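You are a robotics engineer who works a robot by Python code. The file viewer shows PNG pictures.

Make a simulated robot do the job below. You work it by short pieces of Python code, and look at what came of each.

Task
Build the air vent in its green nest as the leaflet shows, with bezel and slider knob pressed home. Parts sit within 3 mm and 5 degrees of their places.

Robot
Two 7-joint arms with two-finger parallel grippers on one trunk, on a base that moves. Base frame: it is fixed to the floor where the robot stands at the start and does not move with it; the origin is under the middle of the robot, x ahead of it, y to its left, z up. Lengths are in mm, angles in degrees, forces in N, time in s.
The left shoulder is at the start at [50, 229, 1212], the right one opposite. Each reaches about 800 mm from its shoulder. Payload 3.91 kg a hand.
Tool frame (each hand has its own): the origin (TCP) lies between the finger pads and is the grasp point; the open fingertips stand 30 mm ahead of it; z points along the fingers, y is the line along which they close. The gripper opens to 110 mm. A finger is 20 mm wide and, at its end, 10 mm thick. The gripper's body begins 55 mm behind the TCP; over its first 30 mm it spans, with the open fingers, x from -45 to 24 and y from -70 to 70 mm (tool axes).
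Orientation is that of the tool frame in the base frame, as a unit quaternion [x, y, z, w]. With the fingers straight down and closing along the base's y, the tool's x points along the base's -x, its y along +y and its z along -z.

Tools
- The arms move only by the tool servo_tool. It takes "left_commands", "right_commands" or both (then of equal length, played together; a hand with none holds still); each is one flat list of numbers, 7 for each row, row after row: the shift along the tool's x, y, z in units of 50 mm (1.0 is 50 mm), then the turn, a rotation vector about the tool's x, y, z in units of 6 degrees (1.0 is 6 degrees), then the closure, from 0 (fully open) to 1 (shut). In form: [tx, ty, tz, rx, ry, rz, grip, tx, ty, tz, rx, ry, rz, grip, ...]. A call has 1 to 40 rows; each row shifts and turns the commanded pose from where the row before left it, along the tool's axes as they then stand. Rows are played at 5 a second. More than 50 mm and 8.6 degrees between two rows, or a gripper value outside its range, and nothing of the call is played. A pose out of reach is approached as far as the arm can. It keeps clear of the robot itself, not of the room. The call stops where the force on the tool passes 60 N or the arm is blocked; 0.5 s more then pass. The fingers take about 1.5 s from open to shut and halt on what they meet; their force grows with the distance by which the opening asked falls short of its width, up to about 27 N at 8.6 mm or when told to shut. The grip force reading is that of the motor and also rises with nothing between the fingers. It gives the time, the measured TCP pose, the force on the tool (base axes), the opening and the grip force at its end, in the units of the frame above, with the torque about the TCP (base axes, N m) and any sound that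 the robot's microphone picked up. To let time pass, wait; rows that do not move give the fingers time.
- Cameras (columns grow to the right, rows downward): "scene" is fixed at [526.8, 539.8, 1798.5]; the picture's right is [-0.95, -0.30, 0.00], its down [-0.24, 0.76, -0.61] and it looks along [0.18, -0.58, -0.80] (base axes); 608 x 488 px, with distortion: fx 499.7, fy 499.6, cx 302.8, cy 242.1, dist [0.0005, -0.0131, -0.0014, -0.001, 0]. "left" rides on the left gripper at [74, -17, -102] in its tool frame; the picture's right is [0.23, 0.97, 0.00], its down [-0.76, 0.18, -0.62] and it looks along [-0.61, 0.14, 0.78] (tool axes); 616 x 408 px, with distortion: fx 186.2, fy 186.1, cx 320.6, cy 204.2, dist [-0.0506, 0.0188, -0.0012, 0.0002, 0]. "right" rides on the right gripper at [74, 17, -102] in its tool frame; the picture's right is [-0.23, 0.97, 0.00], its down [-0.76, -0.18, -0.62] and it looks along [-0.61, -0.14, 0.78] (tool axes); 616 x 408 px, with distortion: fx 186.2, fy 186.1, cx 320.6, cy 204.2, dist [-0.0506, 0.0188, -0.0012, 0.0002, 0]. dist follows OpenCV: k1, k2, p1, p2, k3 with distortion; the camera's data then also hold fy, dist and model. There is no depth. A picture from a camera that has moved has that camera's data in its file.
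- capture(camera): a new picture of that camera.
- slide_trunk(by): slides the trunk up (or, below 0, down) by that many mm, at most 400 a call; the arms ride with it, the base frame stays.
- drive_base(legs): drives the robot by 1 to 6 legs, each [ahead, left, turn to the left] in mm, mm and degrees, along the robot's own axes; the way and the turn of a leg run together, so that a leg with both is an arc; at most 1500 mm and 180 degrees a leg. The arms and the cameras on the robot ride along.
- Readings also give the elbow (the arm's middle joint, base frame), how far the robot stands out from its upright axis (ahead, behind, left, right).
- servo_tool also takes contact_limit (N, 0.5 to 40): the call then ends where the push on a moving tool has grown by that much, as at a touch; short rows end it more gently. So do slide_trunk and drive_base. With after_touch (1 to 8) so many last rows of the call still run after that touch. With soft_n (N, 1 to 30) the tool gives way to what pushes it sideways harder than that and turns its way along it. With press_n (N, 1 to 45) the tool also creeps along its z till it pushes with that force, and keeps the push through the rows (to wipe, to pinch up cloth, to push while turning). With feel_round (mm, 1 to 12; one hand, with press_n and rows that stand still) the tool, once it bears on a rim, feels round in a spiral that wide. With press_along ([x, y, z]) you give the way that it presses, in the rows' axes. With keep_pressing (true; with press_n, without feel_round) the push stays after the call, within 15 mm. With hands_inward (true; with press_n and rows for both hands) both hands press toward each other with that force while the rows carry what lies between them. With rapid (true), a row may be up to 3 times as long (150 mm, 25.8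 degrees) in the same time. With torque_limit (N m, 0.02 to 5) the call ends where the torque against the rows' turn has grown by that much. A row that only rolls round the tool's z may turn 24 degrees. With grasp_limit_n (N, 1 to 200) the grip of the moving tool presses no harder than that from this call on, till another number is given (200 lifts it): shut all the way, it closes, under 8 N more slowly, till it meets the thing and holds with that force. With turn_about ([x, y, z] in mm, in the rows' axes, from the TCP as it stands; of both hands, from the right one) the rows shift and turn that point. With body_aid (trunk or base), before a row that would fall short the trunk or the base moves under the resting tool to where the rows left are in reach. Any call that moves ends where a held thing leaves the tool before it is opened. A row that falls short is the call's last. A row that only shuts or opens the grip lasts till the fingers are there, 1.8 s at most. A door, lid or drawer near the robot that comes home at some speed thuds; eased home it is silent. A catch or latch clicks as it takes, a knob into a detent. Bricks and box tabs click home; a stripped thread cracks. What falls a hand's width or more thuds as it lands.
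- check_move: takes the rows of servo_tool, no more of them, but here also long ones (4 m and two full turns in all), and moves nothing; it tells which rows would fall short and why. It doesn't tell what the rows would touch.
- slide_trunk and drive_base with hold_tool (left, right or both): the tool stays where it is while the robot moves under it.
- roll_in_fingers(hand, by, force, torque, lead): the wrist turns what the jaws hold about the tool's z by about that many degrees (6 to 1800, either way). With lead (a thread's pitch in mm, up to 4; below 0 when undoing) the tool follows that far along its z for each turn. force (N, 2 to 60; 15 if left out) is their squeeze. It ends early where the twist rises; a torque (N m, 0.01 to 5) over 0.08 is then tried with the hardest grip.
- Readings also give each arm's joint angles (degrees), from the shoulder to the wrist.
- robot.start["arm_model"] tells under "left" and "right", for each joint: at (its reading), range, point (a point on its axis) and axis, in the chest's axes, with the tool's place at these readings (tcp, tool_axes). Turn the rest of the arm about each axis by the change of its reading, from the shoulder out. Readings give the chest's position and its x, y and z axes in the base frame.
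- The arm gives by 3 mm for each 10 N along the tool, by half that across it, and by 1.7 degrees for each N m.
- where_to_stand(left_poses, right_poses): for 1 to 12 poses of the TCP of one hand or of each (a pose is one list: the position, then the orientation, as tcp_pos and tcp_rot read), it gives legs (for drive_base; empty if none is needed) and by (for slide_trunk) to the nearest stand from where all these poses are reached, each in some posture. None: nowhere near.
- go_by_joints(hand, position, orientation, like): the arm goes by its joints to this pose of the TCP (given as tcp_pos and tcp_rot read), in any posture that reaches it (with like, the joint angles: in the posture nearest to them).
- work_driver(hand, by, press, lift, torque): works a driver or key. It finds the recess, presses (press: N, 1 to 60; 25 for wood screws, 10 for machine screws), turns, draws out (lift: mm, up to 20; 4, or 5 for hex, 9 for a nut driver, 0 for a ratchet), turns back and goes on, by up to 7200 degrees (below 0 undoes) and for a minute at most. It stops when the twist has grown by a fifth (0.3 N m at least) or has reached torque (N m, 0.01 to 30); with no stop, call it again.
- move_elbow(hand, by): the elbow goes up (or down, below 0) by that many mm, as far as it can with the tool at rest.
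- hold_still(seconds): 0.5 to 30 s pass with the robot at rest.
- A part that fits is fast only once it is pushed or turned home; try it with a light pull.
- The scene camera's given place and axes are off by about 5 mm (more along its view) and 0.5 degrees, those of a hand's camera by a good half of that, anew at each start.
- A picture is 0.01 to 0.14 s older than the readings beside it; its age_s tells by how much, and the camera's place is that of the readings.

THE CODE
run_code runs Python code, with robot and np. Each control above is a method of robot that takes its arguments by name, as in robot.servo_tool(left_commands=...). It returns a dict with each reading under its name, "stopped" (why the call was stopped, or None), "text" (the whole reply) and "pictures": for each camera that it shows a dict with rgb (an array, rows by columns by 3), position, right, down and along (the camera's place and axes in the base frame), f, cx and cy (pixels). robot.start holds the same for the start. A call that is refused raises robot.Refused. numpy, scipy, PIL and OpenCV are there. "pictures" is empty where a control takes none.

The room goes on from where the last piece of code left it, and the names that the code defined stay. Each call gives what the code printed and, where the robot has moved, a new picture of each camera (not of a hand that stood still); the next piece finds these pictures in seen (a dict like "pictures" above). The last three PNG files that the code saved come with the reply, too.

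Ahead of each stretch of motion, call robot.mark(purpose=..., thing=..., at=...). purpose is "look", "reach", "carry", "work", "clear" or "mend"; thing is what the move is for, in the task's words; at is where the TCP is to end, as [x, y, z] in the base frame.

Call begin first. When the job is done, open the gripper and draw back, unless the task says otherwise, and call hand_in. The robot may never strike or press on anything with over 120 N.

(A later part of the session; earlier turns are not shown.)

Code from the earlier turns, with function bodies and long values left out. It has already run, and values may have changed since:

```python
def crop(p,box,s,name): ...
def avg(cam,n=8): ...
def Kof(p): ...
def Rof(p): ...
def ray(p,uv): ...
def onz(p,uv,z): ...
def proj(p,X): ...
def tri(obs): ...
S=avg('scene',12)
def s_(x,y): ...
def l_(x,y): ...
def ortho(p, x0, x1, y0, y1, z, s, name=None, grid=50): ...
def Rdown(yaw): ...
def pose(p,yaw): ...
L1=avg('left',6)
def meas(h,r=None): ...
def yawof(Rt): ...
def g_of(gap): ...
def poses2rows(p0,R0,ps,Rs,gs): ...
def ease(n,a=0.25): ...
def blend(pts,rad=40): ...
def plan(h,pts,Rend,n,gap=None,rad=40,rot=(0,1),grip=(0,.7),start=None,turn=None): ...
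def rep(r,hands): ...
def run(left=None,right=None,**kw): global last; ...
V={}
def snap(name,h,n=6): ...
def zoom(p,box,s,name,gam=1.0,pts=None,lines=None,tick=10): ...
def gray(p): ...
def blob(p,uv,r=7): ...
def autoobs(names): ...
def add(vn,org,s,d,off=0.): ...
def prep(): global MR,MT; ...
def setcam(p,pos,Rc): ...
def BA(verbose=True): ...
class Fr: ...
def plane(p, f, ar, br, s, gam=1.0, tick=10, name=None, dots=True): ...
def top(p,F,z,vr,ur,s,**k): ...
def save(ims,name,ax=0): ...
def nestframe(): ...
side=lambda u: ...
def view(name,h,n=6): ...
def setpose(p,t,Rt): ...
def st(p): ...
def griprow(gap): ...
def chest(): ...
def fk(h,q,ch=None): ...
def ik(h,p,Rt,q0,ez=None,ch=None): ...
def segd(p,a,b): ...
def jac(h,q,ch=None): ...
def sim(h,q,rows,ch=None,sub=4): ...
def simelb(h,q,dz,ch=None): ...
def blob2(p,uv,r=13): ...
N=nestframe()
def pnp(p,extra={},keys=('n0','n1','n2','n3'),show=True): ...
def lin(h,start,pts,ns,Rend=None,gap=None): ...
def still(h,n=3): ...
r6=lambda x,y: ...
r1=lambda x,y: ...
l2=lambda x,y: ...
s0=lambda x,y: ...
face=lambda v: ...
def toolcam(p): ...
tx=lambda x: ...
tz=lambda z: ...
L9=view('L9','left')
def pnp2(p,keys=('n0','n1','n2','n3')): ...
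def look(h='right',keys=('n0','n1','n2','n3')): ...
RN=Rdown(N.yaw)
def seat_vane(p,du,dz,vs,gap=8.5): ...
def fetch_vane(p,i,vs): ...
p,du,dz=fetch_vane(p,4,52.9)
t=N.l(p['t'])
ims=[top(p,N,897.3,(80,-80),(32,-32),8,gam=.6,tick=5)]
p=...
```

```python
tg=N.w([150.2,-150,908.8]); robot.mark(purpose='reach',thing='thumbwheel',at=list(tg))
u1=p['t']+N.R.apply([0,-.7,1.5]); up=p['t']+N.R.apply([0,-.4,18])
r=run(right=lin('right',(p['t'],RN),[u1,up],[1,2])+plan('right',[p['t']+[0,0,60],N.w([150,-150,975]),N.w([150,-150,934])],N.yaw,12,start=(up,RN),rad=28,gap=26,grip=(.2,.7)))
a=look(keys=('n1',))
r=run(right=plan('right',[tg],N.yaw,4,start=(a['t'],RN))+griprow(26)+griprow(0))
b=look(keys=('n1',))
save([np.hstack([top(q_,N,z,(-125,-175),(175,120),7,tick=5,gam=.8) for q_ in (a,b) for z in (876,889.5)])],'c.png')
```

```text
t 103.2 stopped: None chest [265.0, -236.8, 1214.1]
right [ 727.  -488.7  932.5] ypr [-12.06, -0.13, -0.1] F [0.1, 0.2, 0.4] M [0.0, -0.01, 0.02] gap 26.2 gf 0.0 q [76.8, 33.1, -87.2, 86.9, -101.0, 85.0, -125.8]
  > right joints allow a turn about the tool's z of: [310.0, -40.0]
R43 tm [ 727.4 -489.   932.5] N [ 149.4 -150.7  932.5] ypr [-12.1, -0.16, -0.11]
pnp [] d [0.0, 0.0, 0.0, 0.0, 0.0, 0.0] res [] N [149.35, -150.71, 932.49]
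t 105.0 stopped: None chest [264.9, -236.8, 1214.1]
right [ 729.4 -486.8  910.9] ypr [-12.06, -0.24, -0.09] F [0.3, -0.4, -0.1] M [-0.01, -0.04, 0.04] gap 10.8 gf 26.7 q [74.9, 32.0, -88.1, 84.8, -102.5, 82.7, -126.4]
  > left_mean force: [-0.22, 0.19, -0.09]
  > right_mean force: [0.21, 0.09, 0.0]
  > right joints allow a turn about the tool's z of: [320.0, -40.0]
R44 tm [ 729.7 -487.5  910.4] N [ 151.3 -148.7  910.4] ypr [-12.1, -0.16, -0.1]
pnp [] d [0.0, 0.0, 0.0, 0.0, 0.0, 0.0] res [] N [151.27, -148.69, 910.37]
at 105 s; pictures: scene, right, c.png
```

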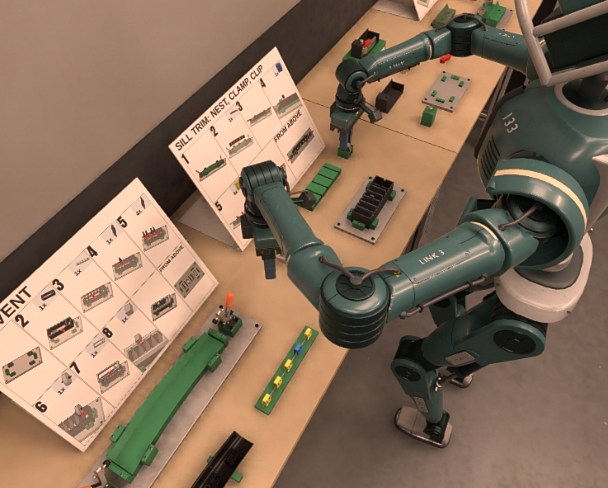

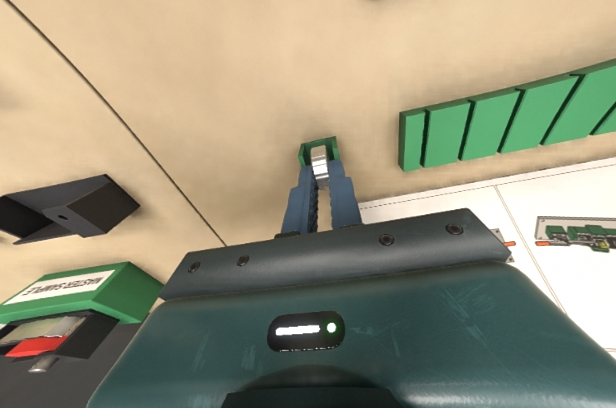

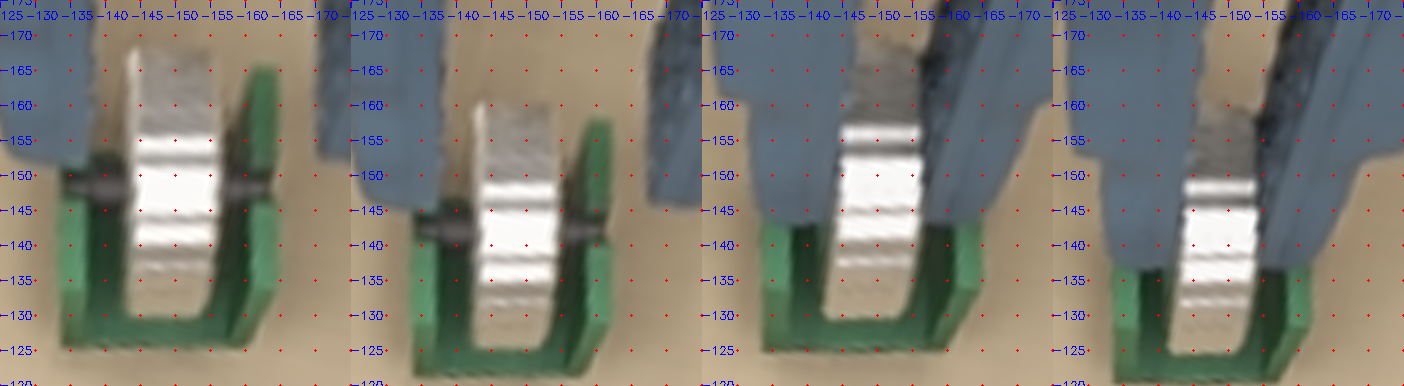

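```python
du=-1.0
robot.mark(purpose='carry',thing='thumbwheel',at=list(N.w([1.3,-55,931])))
r=run(right=plan('right',[b['t']+[0,0,68],N.w([5,-56,980]),N.w([1,-55.2,951])],N.yaw,12,start=st(b),rad=30))
c=look()
save([top(c,N,897.3,(80,-80),(32,-32),8,gam=.6,tick=5),top(c,N,c['t'][2]-38,(80,-80),(32,-32),8,gam=.6,tick=5)],'b.png')
```

```text
t 107.8 stopped: None chest [264.9, -236.8, 1214.1]
right [ 603.7 -363.1  953.6] ypr [-12.63, 0.24, 0.09] F [-0.7, 0.1, -0.3] M [0.0, 0.04, 0.02] gap 10.8 gf 26.8 q [76.0, 27.2, -88.7, 114.9, -103.1, 90.6, -91.8]
  > right joints allow a turn about the tool's z of: [270.0, -80.0]
R45 tm [ 604.4 -362.9  953.4] N [  2.  -54.  953.4] ypr [-12.68, 0.24, 0.11]
pnp ['n0', 'n2'] d [-0.56, -0.88, 0.08, -0.01, 0.01, -0.01] res [-0.12, -0.06, 0.0, 0.04] N [1.68, -55.0, 953.5]
at 108 s; pictures: scene, right, b.png
```

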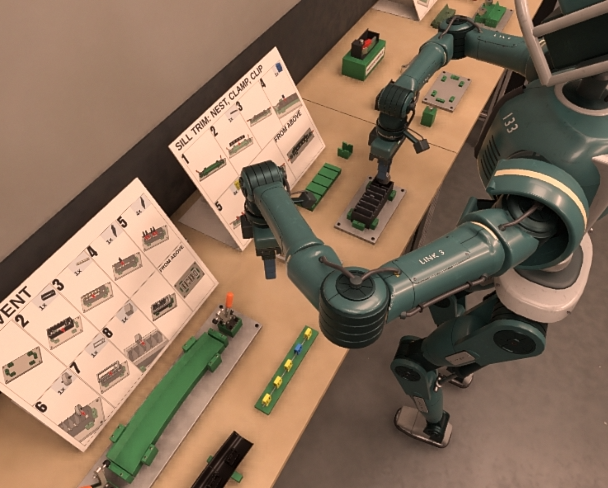

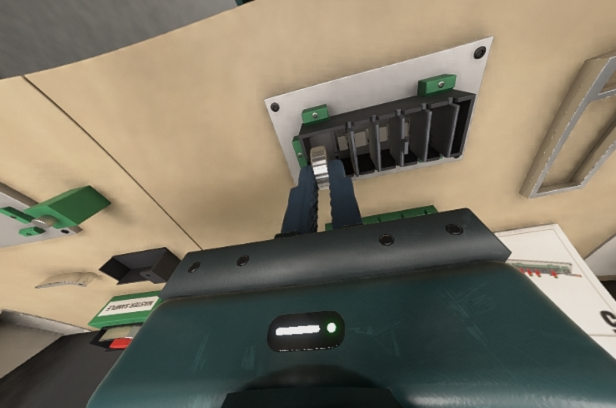

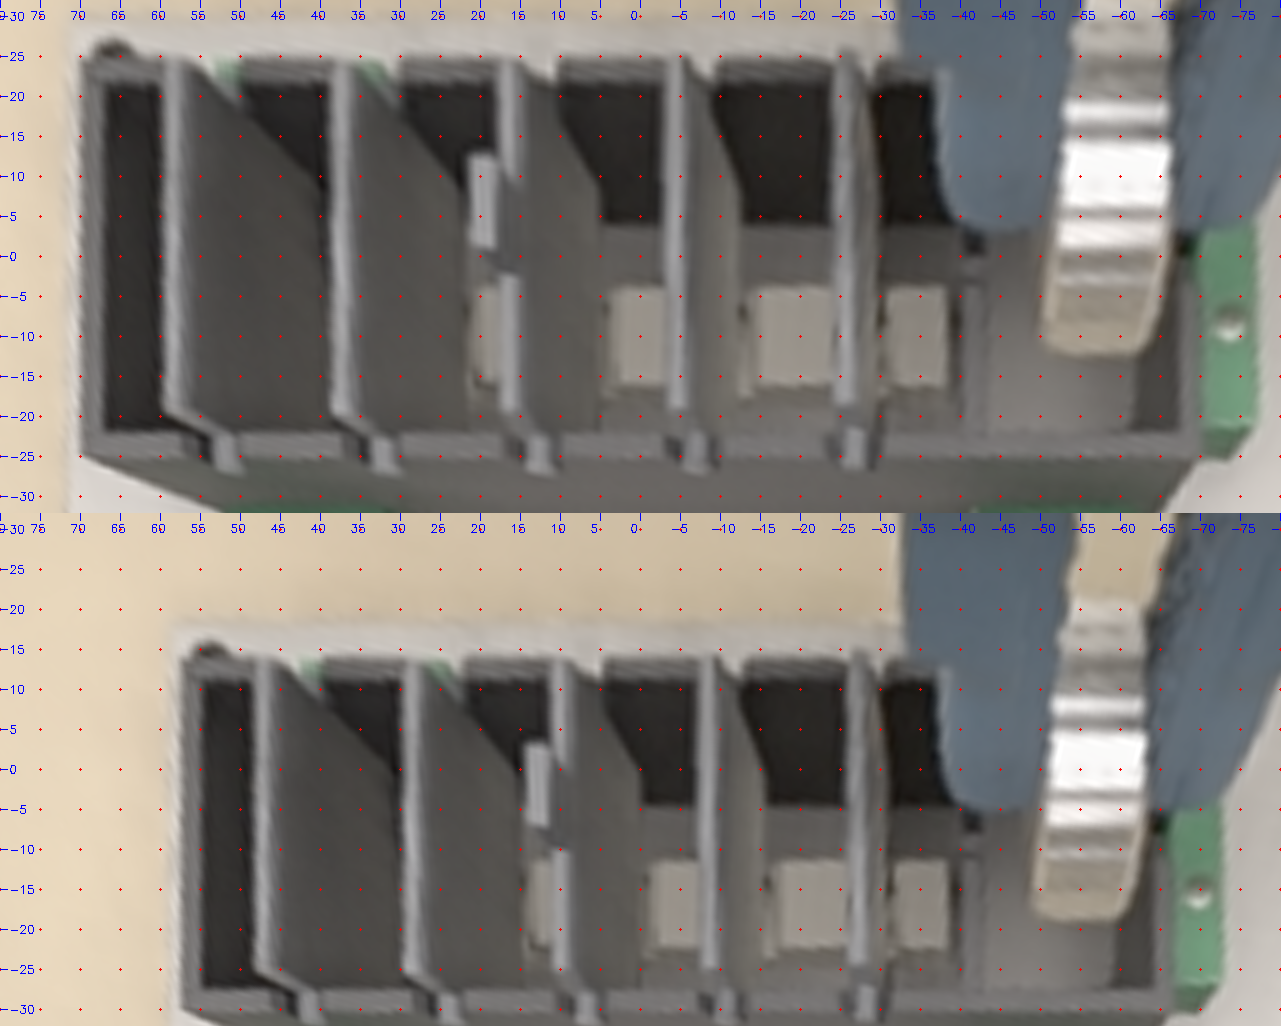

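```python
t=N.l(c['t'])
r=run(right=lin('right',(c['t'],RN),[N.w([t[0]-.4,t[1]+.2,940]),N.w([t[0]-.4,t[1]+.2,927.5])],[3,4]),contact_limit=5)
p=look()
save([top(p,N,897.3,(80,-80),(32,-32),8,gam=.6,tick=5)],'b.png')
Sx=view('Sx','scene');zoom(Sx,(335,155,415,245),12,'a.png',.6)
```

```text
t 109.7 stopped: stopped in row 7 (right hand): the force on the tool changed by as much as was asked; the commanded pose now lies on the row's line, as far along as the tool got chest [264.9, -236.8, 1214.1]
right [ 603.9 -363.   933.4] ypr [-12.52, 0.24, 0.09] F [0.0, 0.7, 1.4] M [-0.01, 0.03, 0.0] gap 10.8 gf 26.8 q [74.0, 27.2, -90.4, 113.8, -105.9, 88.6, -92.4]
  > right joints allow a turn about the tool's z of: [270.0, -80.0]
  > stopped in row 7 (right hand): the force on the tool changed by as much as was asked; the commanded pose now lies on the row's line, as far along as the tool got
R46 tm [ 603.7 -363.7  933.6] N [  1.5 -54.9 933.6] ypr [-12.6, 0.22, 0.05]
pnp ['n0', 'n2'] d [-0.01, -0.21, -1.0, -0.02, -0.0, -0.04] res [0.03, -0.14, -0.05, 0.07] N [1.57, -55.13, 932.61]
at 110 s; pictures: scene, right, b.png, a.png
```

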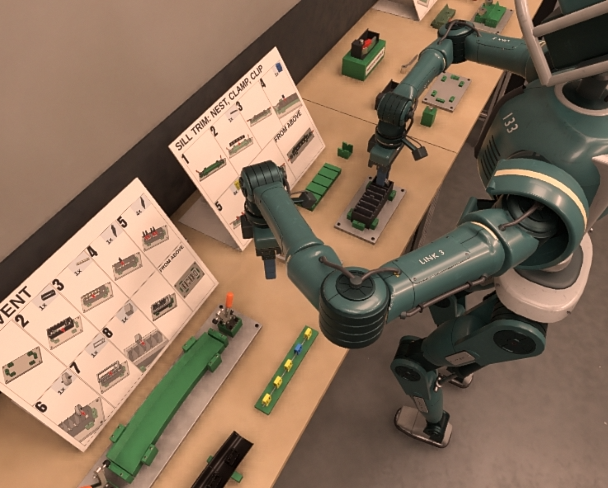

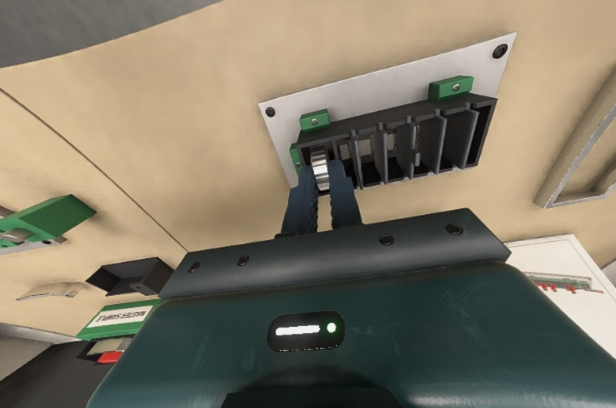

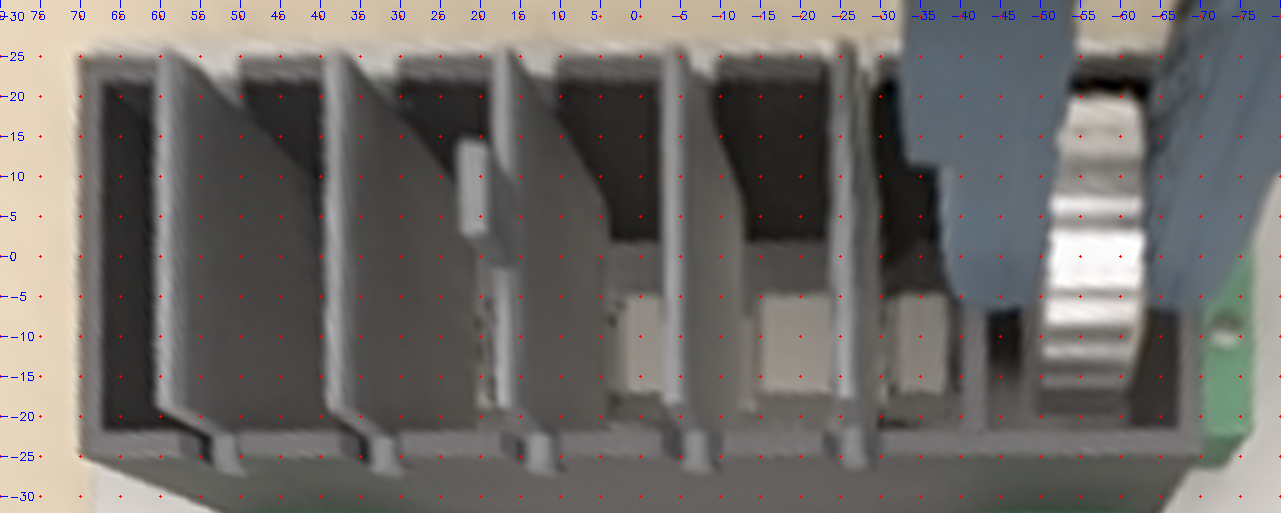

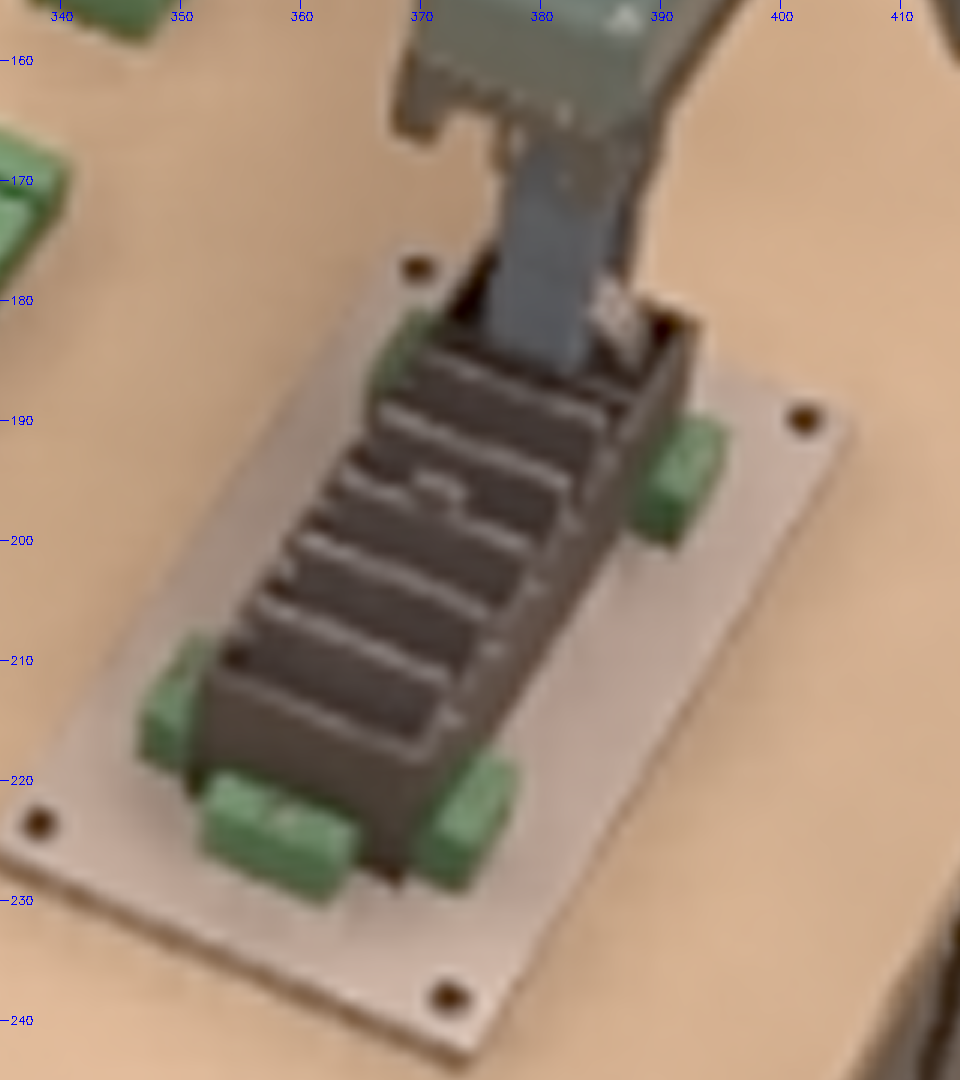

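```python
robot.mark(purpose='clear',thing='thumbwheel',at=list(p['t']+[0,0,45]))
r=run(right=griprow(22))
p=look()
save([top(p,N,897.3,(-20,-80),(32,-32),14,gam=.5,tick=5)],'b.png')
ims=[]
zoom(V['R39'],(430,65,550,220),7,'a.png',1)
zoom(L9,(195,0,345,110),8,'c.png',1)
```

```text
t 110.5 stopped: None chest [264.9, -236.8, 1214.1]
right [ 605.3 -362.8  931.5] ypr [-12.52, 0.24, 0.09] F [-1.0, -0.9, 0.0] M [-0.02, 0.02, 0.0] gap 21.7 gf 0.2 q [74.1, 27.0, -90.4, 113.6, -105.8, 88.6, -92.5]
  > left_mean force: [-0.06, -0.15, 0.22]
  > right_mean force: [0.09, 0.12, -0.38]
  > right joints allow a turn about the tool's z of: [270.0, -80.0]
R47 tm [ 605.2 -363.3  931.7] N [  2.9 -54.2 931.7] ypr [-12.61, 0.24, 0.08]
pnp ['n0', 'n2'] d [-0.48, -0.37, 0.63, 0.01, 0.01, -0.03] res [-0.14, -0.09, 0.06, 0.09] N [2.56, -54.67, 932.37]
at 111 s; pictures: scene, right, b.png, a.png, c.png
```

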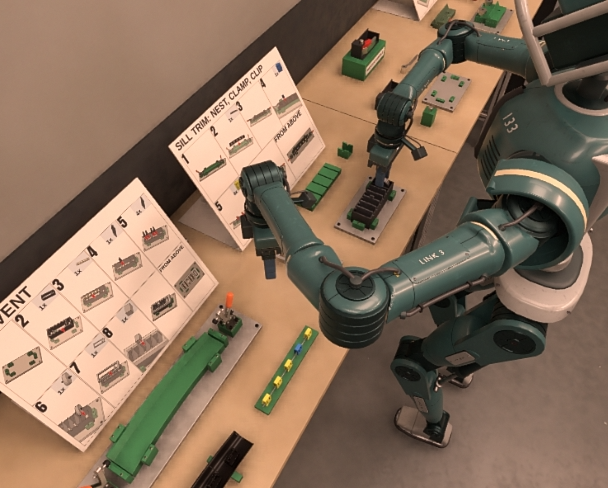

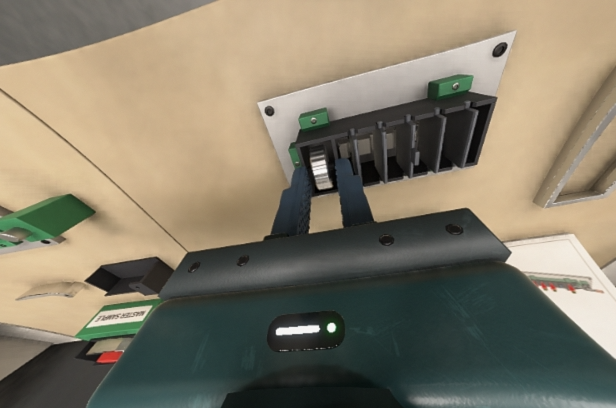

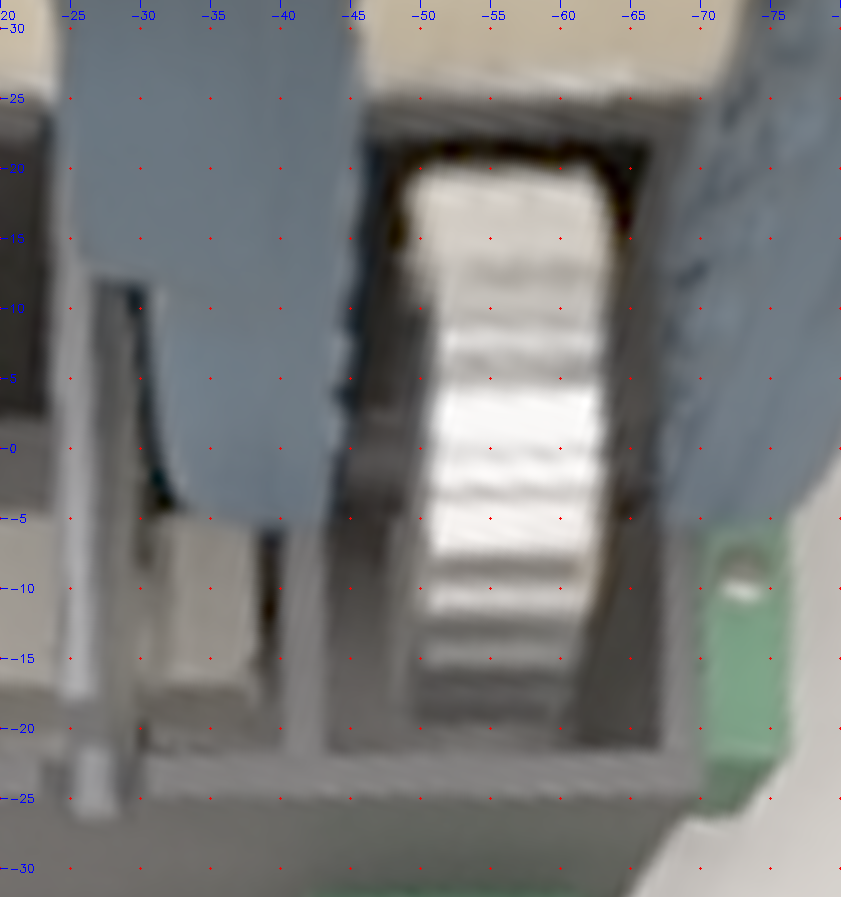

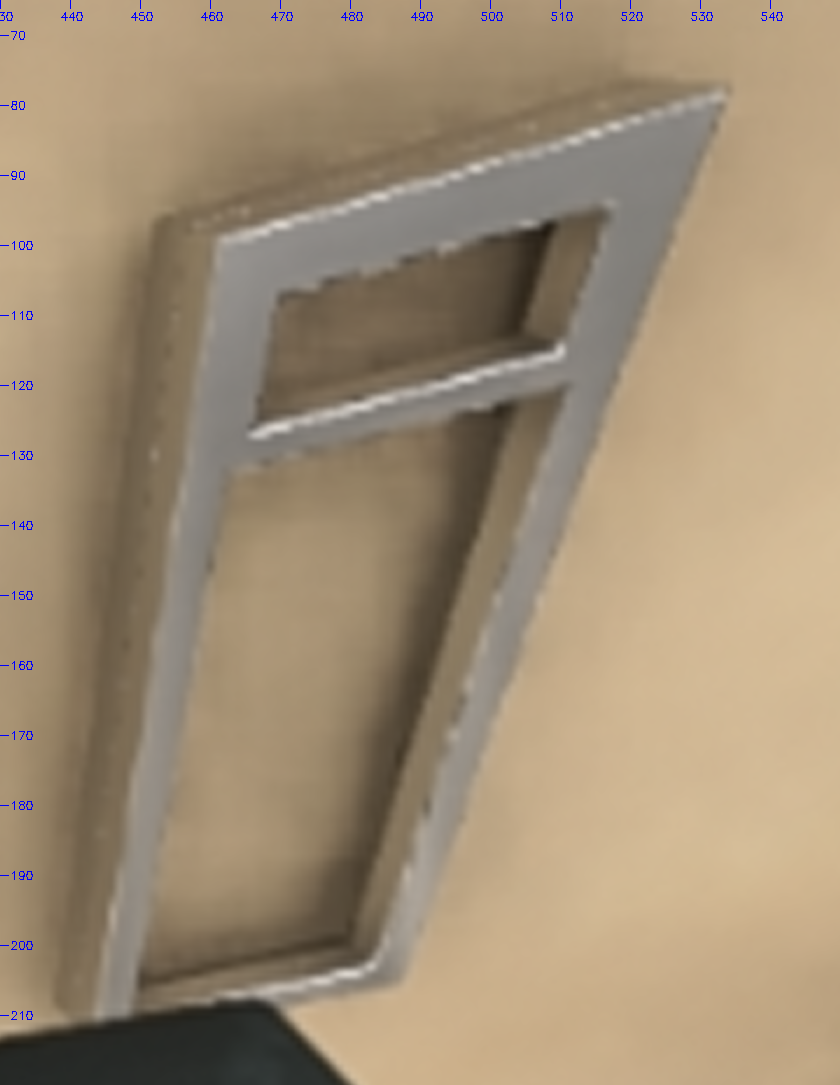

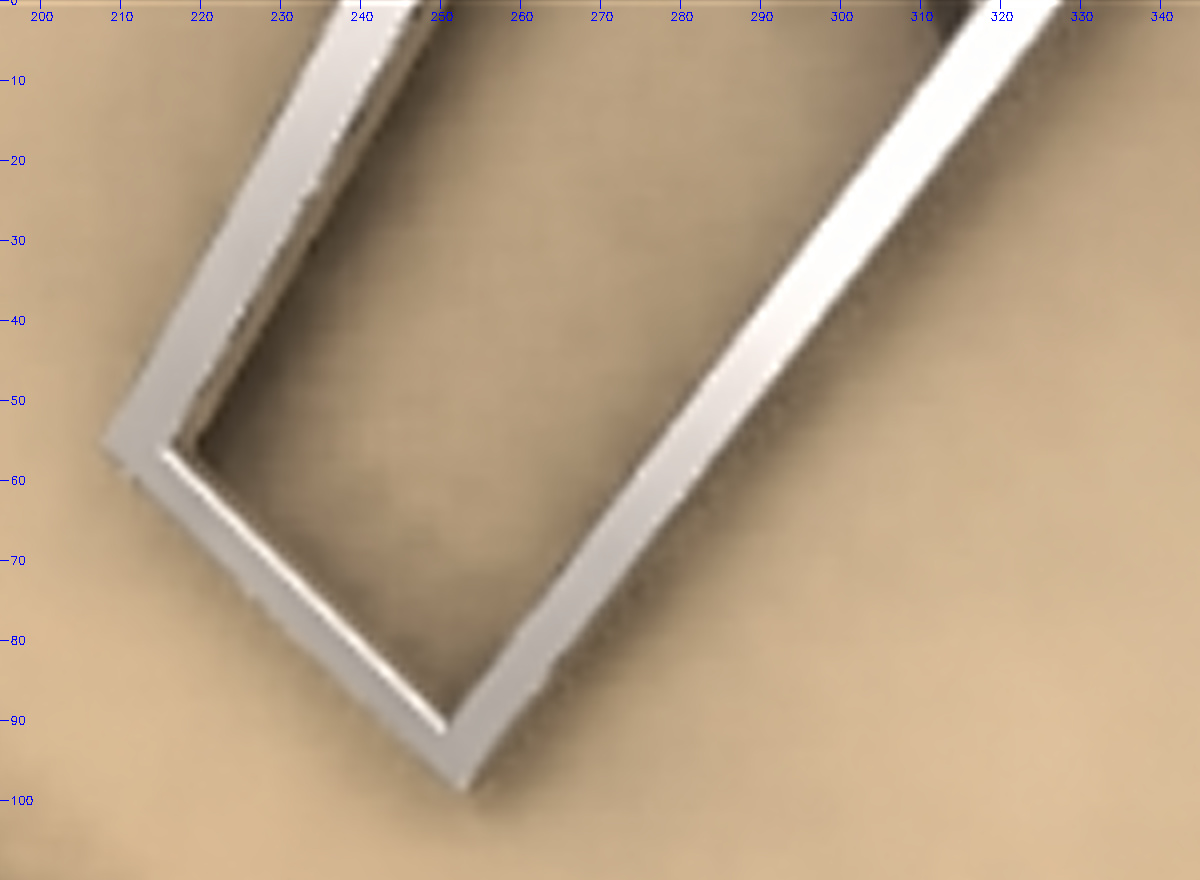

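```python
r39=lambda x,y:(430+x/7,65+y/7); l9=lambda x,y:(195+x/8,y/8); l1=lambda x,y:(150+x/5-.4,y/5-.4)
R39=V['R39']
cs=[tri([(R39,r39(217,238)),(L1,l1(1386,306))]),tri([(R39,r39(729,90)),(L1,l1(1524,343))]),tri([(R39,r39(402,983)),(L1,l1(1338,713)),(L9,l9(463,795))]),tri([(L1,l1(1227,688)),(L9,l9(100,440))])]
for c_ in cs: print(c_,N.l(c_[0]))
C4=np.array([c_[0] for c_ in cs]); d=C4[2]+C4[3]-C4[0]-C4[1]
Bz=Fr(C4.mean(0),np.degrees(np.arctan2(d[1],d[0]))-90); zb=C4[:3,2].mean(); print(Bz.o,Bz.yaw,zb)
save([top(q_,Bz,zb,(85,-85),(35,-35),6,tick=5) for q_ in (R39,L9,L1)],'a.png')
sideB=lambda u:(lambda a,b:Bz.w(np.c_[np.full(a.size,u),a,b]))
save([plane(V[n_],sideB(28),(85,-85),(880,840),8,tick=5) for n_ in ('R42','R35','R14')]+[plane(S,sideB(-28),(85,-85),(880,840),8,tick=5)],'b.png')
```

```text
(array([ 639.8, -124.3,  863. ]), [array([-0.5,  0.2]), array([ 0.2, -0. ])]) [-14.7 186.6 863. ]
(array([649.6, -66.9, 862.3]), [array([-0.,  0.]), array([ 0., -0.])]) [-17.5 244.8 862.3]
(array([794.9, -89.8, 861.3]), [array([-0.2, -0.4]), array([ 0.3, -0. ]), array([-0.7,  0.2])]) [129.3 253.7 861.3]
(array([ 784.9, -146.9,  860.8]), [array([-0.,  0.]), array([ 0., -0.])]) [131.8 195.7 860.8]
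[ 717.3 -107.     0. ] -98.91222823310102 862.22440023348
at 111 s; pictures: a.png, b.png
```

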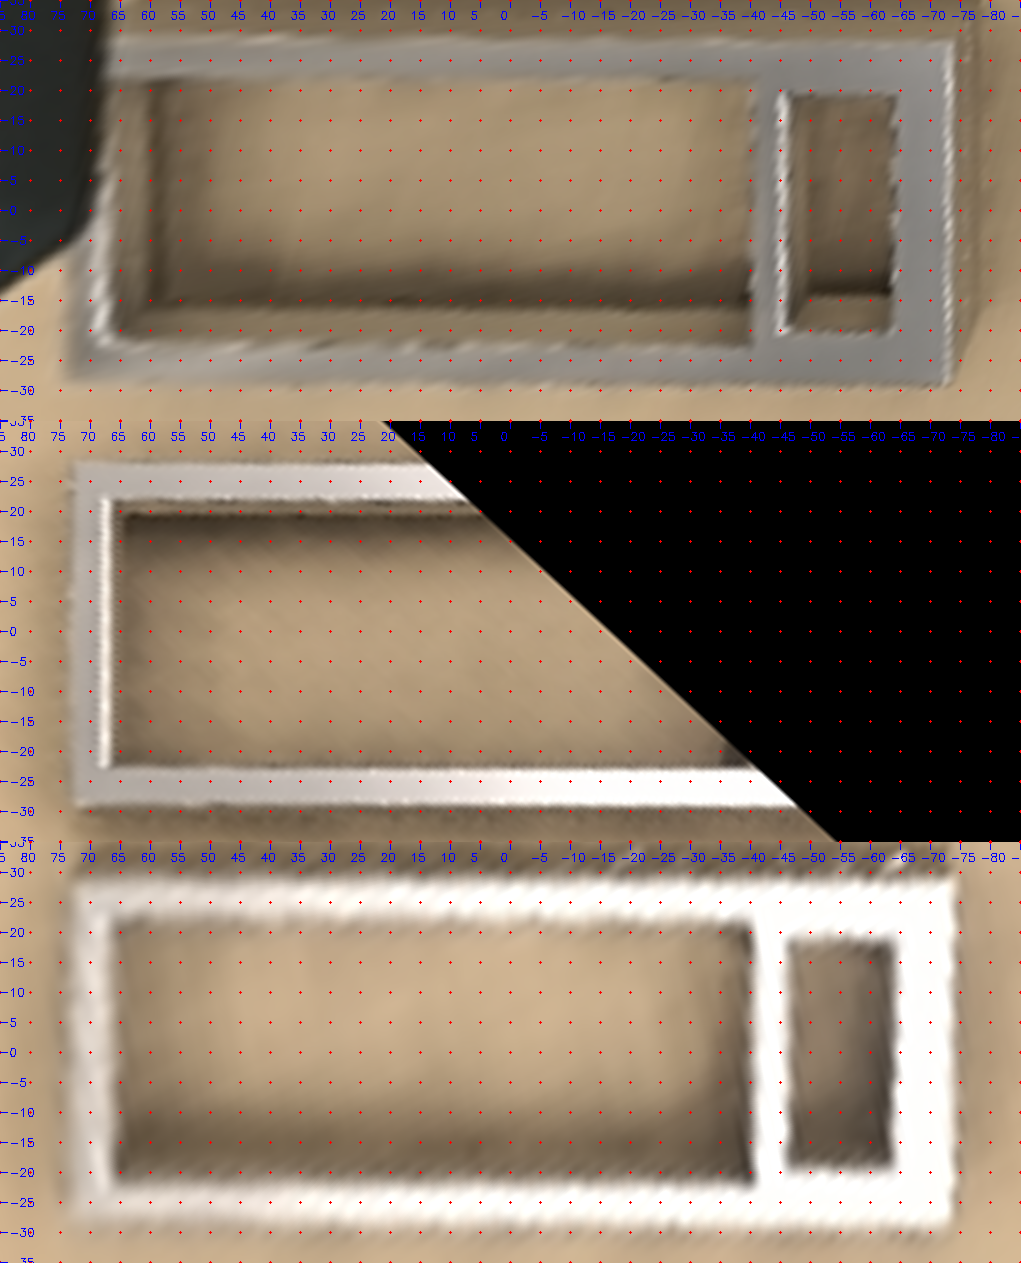

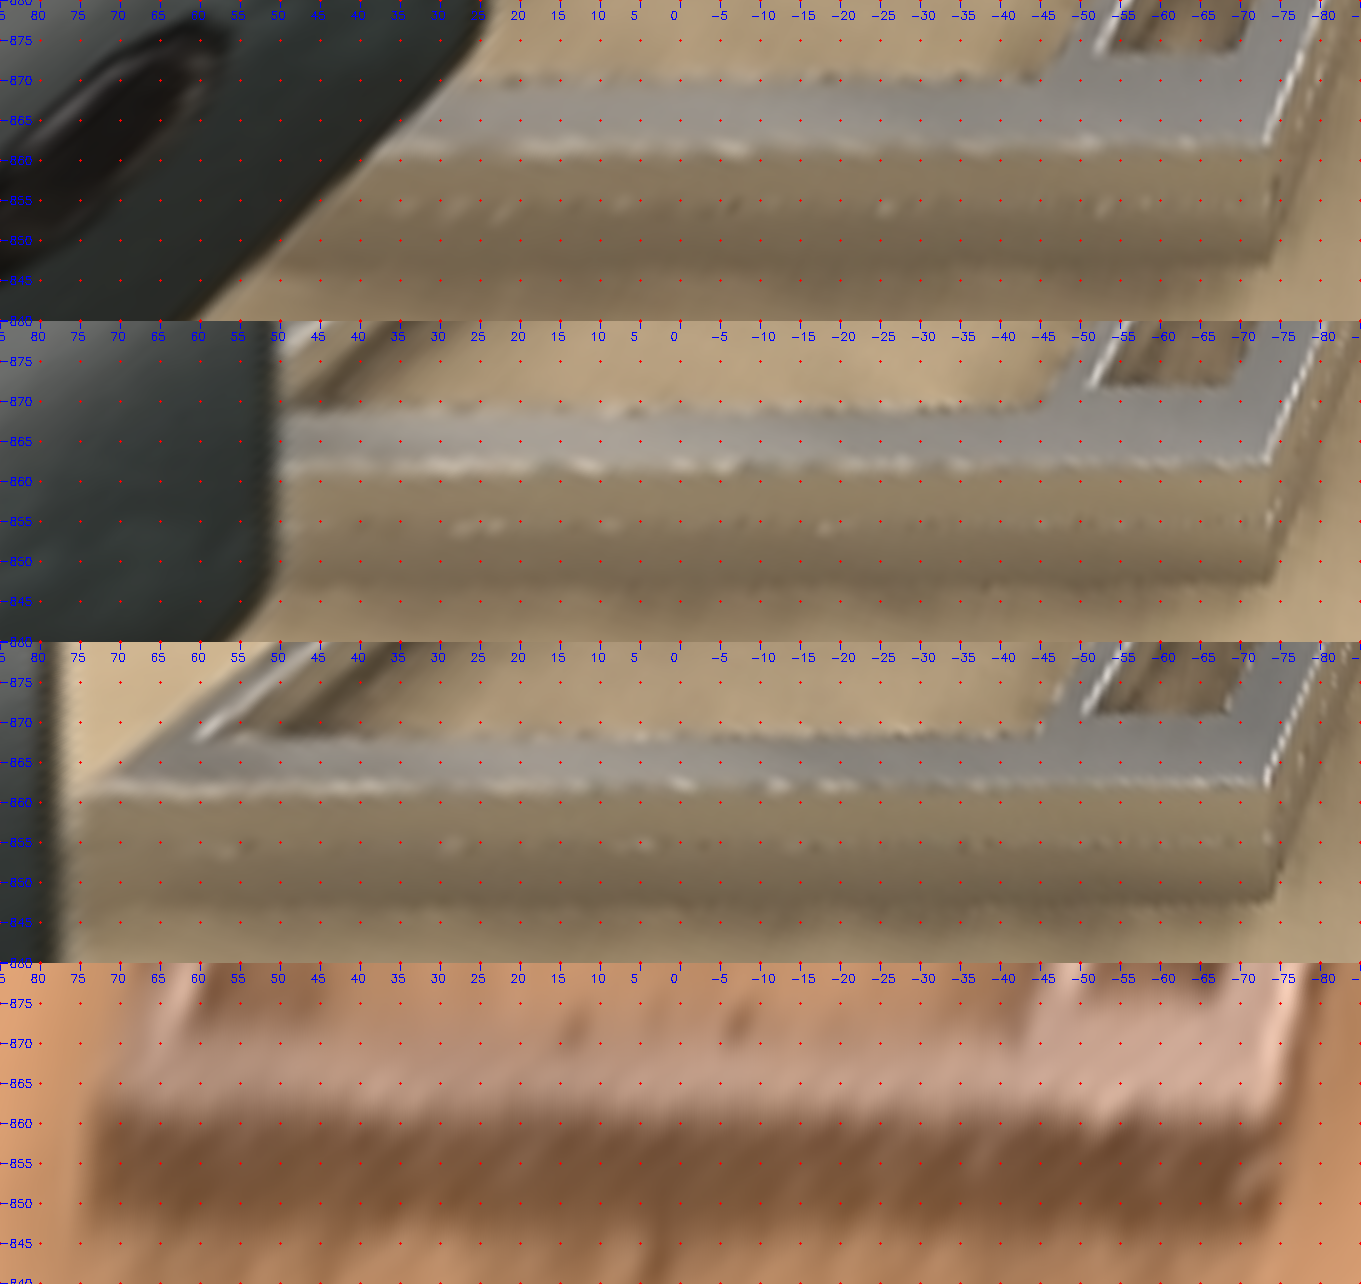

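```python
tgb=Bz.w([-.3,-.3,882.3])
rr=plan('right',[p['t']+[0,0,55],N.w([30,-235,1000])],N.yaw,10,start=st(p),rad=30,gap=40,grip=(.25,1))
rl=plan('left',[Bz.w([-.3,-.3,950]),Bz.w([-.3,-.3,915])],Bz.yaw+90,10,start=st(L9),gap=76,rot=(0,.8),rad=30)
print(robot.check_move(left_commands=rl,right_commands=rr)['text'])
robot.mark(purpose='reach',thing='bezel',at=list(tgb))
r=run(rl,rr)
pr=look('right'); a=view('La','left')
save([top(a,Bz,862.5,(85,-85),(35,-35),7.5,tick=5),top(pr,N,897.3,(85,-85),(35,-35),7.5,tick=5,gam=.6)],'a.png'); print(Bz.l(a['t']))
```

```text
every row is in reach
t 112.9 stopped: None chest [265.0, -235.9, 1215.7]
left [ 717.7 -106.2  915.7] ypr [-8.72, 0.01, 0.11] F [-0.2, -0.6, -0.1] M [0.0, 0.0, 0.0] gap 78.1 gf 0.0 q [90.7, 50.5, -111.7, 110.0, -97.1, 70.2, -116.1]
right [ 590.5 -545.9  998.7] ypr [-12.63, -0.33, 0.15] F [0.1, -0.2, -0.9] M [0.02, -0.03, -0.03] gap 39.2 gf 0.1 q [78.8, 60.3, -82.1, 121.5, -95.8, 91.0, -118.5]
  > left joints allow a turn about the tool's z of: [50.0, -290.0]
  > right joints allow a turn about the tool's z of: [290.0, -50.0]
R48 tm [ 590.4 -545.5  998.9] N [  27.7 -235.3  998.9] ypr [-12.6, -0.34, 0.16]
pnp ['n0', 'n1'] d [-0.64, -0.43, -0.17, -0.02, 0.01, 0.02] res [-0.08, -0.08, 0.0, 0.05] N [27.15, -235.89, 998.69]
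La tm [ 717.8 -106.4  915.5] N [ 57.5 220.9 915.5] ypr [-8.73, 0.02, 0.11]
[ -0.7   0.4 915.5]
at 113 s; pictures: scene, right, left, a.png
```

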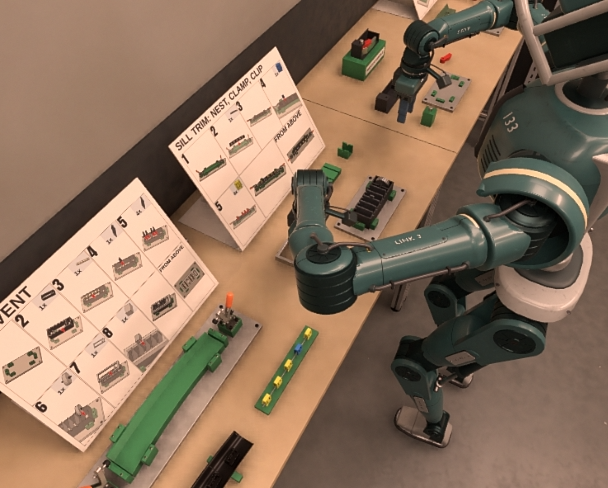

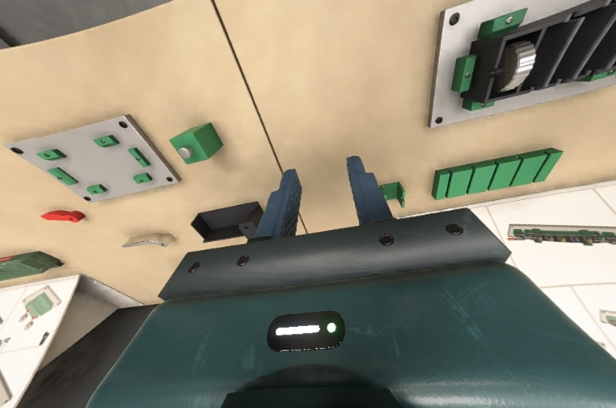

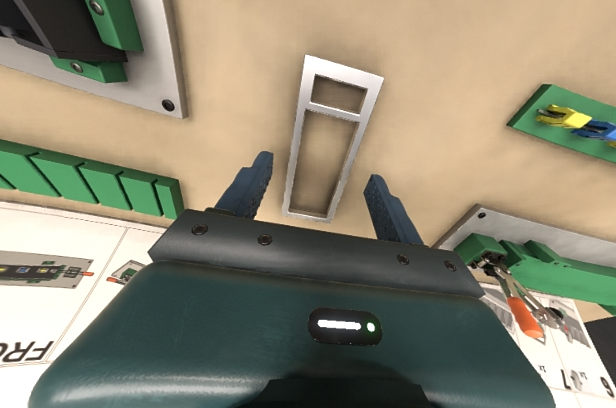

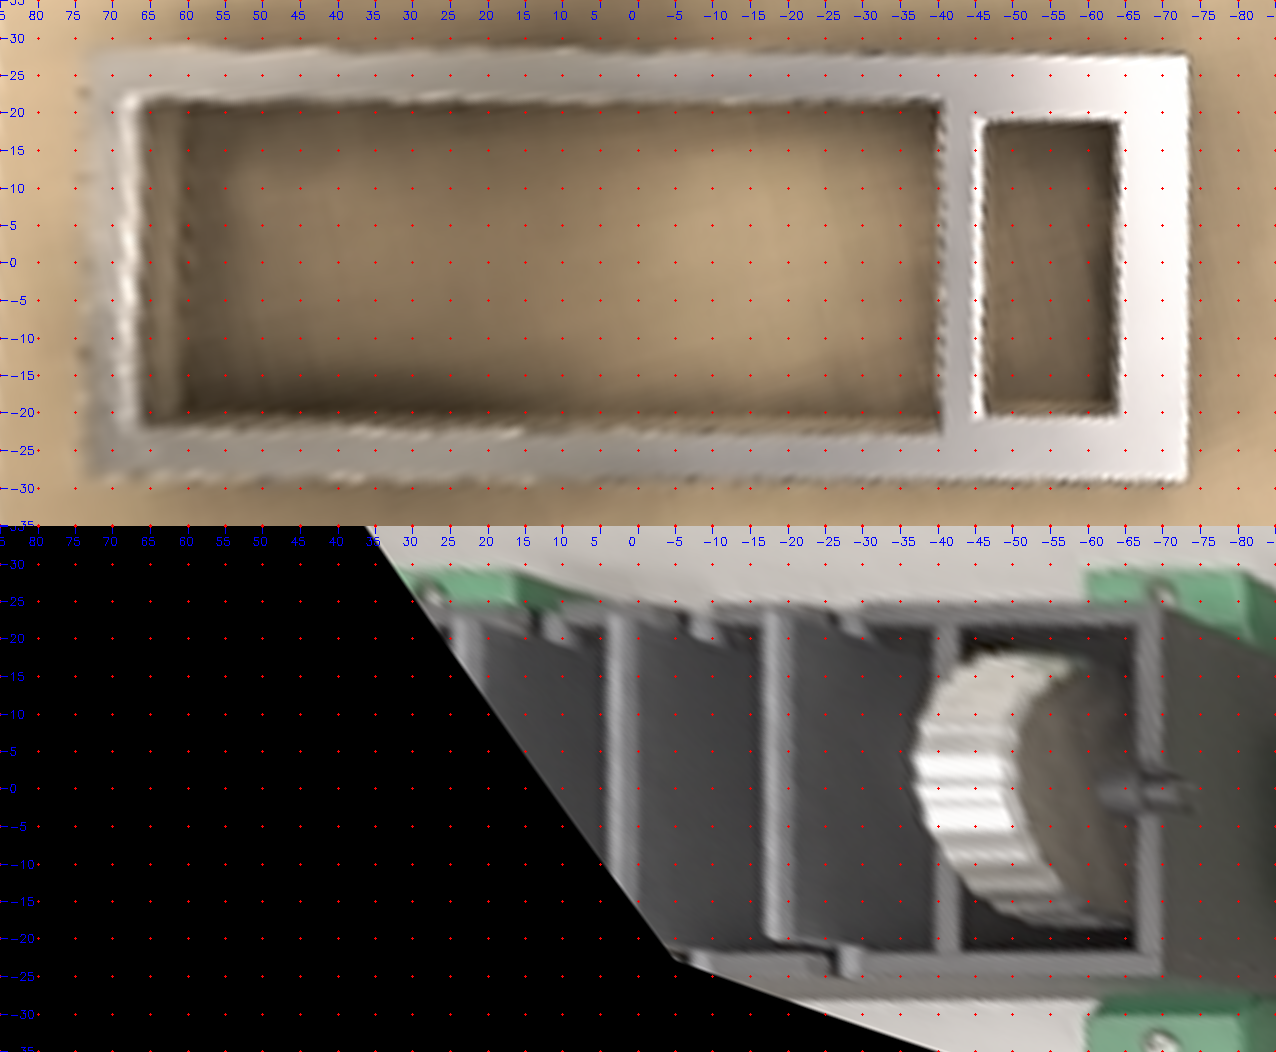

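```python
r=run(left=plan('left',[Bz.w([-.4,0,882.3])],Bz.yaw+89.9,4,start=st(a),gap=72)+griprow(72)+griprow(0))
b=view('Lb','left'); print(Bz.l(b['t']))
assert 54<r['left_finger_gap']<59
robot.mark(purpose='carry',thing='bezel',at=list(N.w([0,0,924])))
rows=plan('left',[b['t']+[0,0,95],N.w([0,8,978]),N.w([0,0,950])],N.yaw+90,17,start=st(b),rot=(.12,.9),rad=35)
c_=robot.check_move(left_commands=rows)['text'];print(c_); assert c_.startswith('every')
r=run(left=rows)
c=look('left',keys=('n0','n1','n2','n3'))
save([plane(toolcam(q_),tz(b['t'][2]-862.6),(-85,85),(-35,35),7,tick=5) for q_ in (b,c)]+[top(c,N,897.3,(85,-85),(35,-35),7,tick=5,gam=.6)],'a.png')
```

```text
t 115.0 stopped: None chest [265.1, -235.9, 1215.7]
left [ 717.4 -105.4  881.9] ypr [-9.29, 0.13, 0.22] F [-0.8, 0.0, 0.6] M [0.01, 0.04, -0.04] gap 57.3 gf 26.8 q [86.7, 48.9, -112.9, 107.5, -100.3, 66.8, -116.2]
  > left_mean force: [0.09, 0.03, -0.13]
  > right_mean force: [-0.09, 0.03, 0.08]
  > left joints allow a turn about the tool's z of: [50.0, -290.0]
Lb tm [ 716.9 -106.1  882.2] N [ 56.7 221.  882.2] ypr [-9.26, 0.14, 0.14]
[ -0.8  -0.5 882.2]
every row is in reach
t 118.8 stopped: None chest [264.3, -236.2, 1214.1]
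left [ 614.9 -311.7  950.6] ypr [77.34, -0.02, -0.16] F [0.6, -0.8, -0.4] M [-0.01, 0.02, 0.04] gap 57.3 gf 27.0 q [91.0, 15.0, -104.7, 108.1, -93.9, 75.8, 2.7]
  > left joints allow a turn about the tool's z of: [170.0, -170.0]
L49 tm [ 614.7 -311.   950.7] N [  0.9  -1.1 950.7] ypr [77.29, 0.08, -0.2]
pnp ['n0', 'n1'] d [-0.32, -1.48, -0.38, -0.01, 0.01, 0.02] res [-0.05, -0.21, 0.08, 0.08] N [0.95, -2.61, 950.27]
at 119 s; pictures: scene, left, a.png
```

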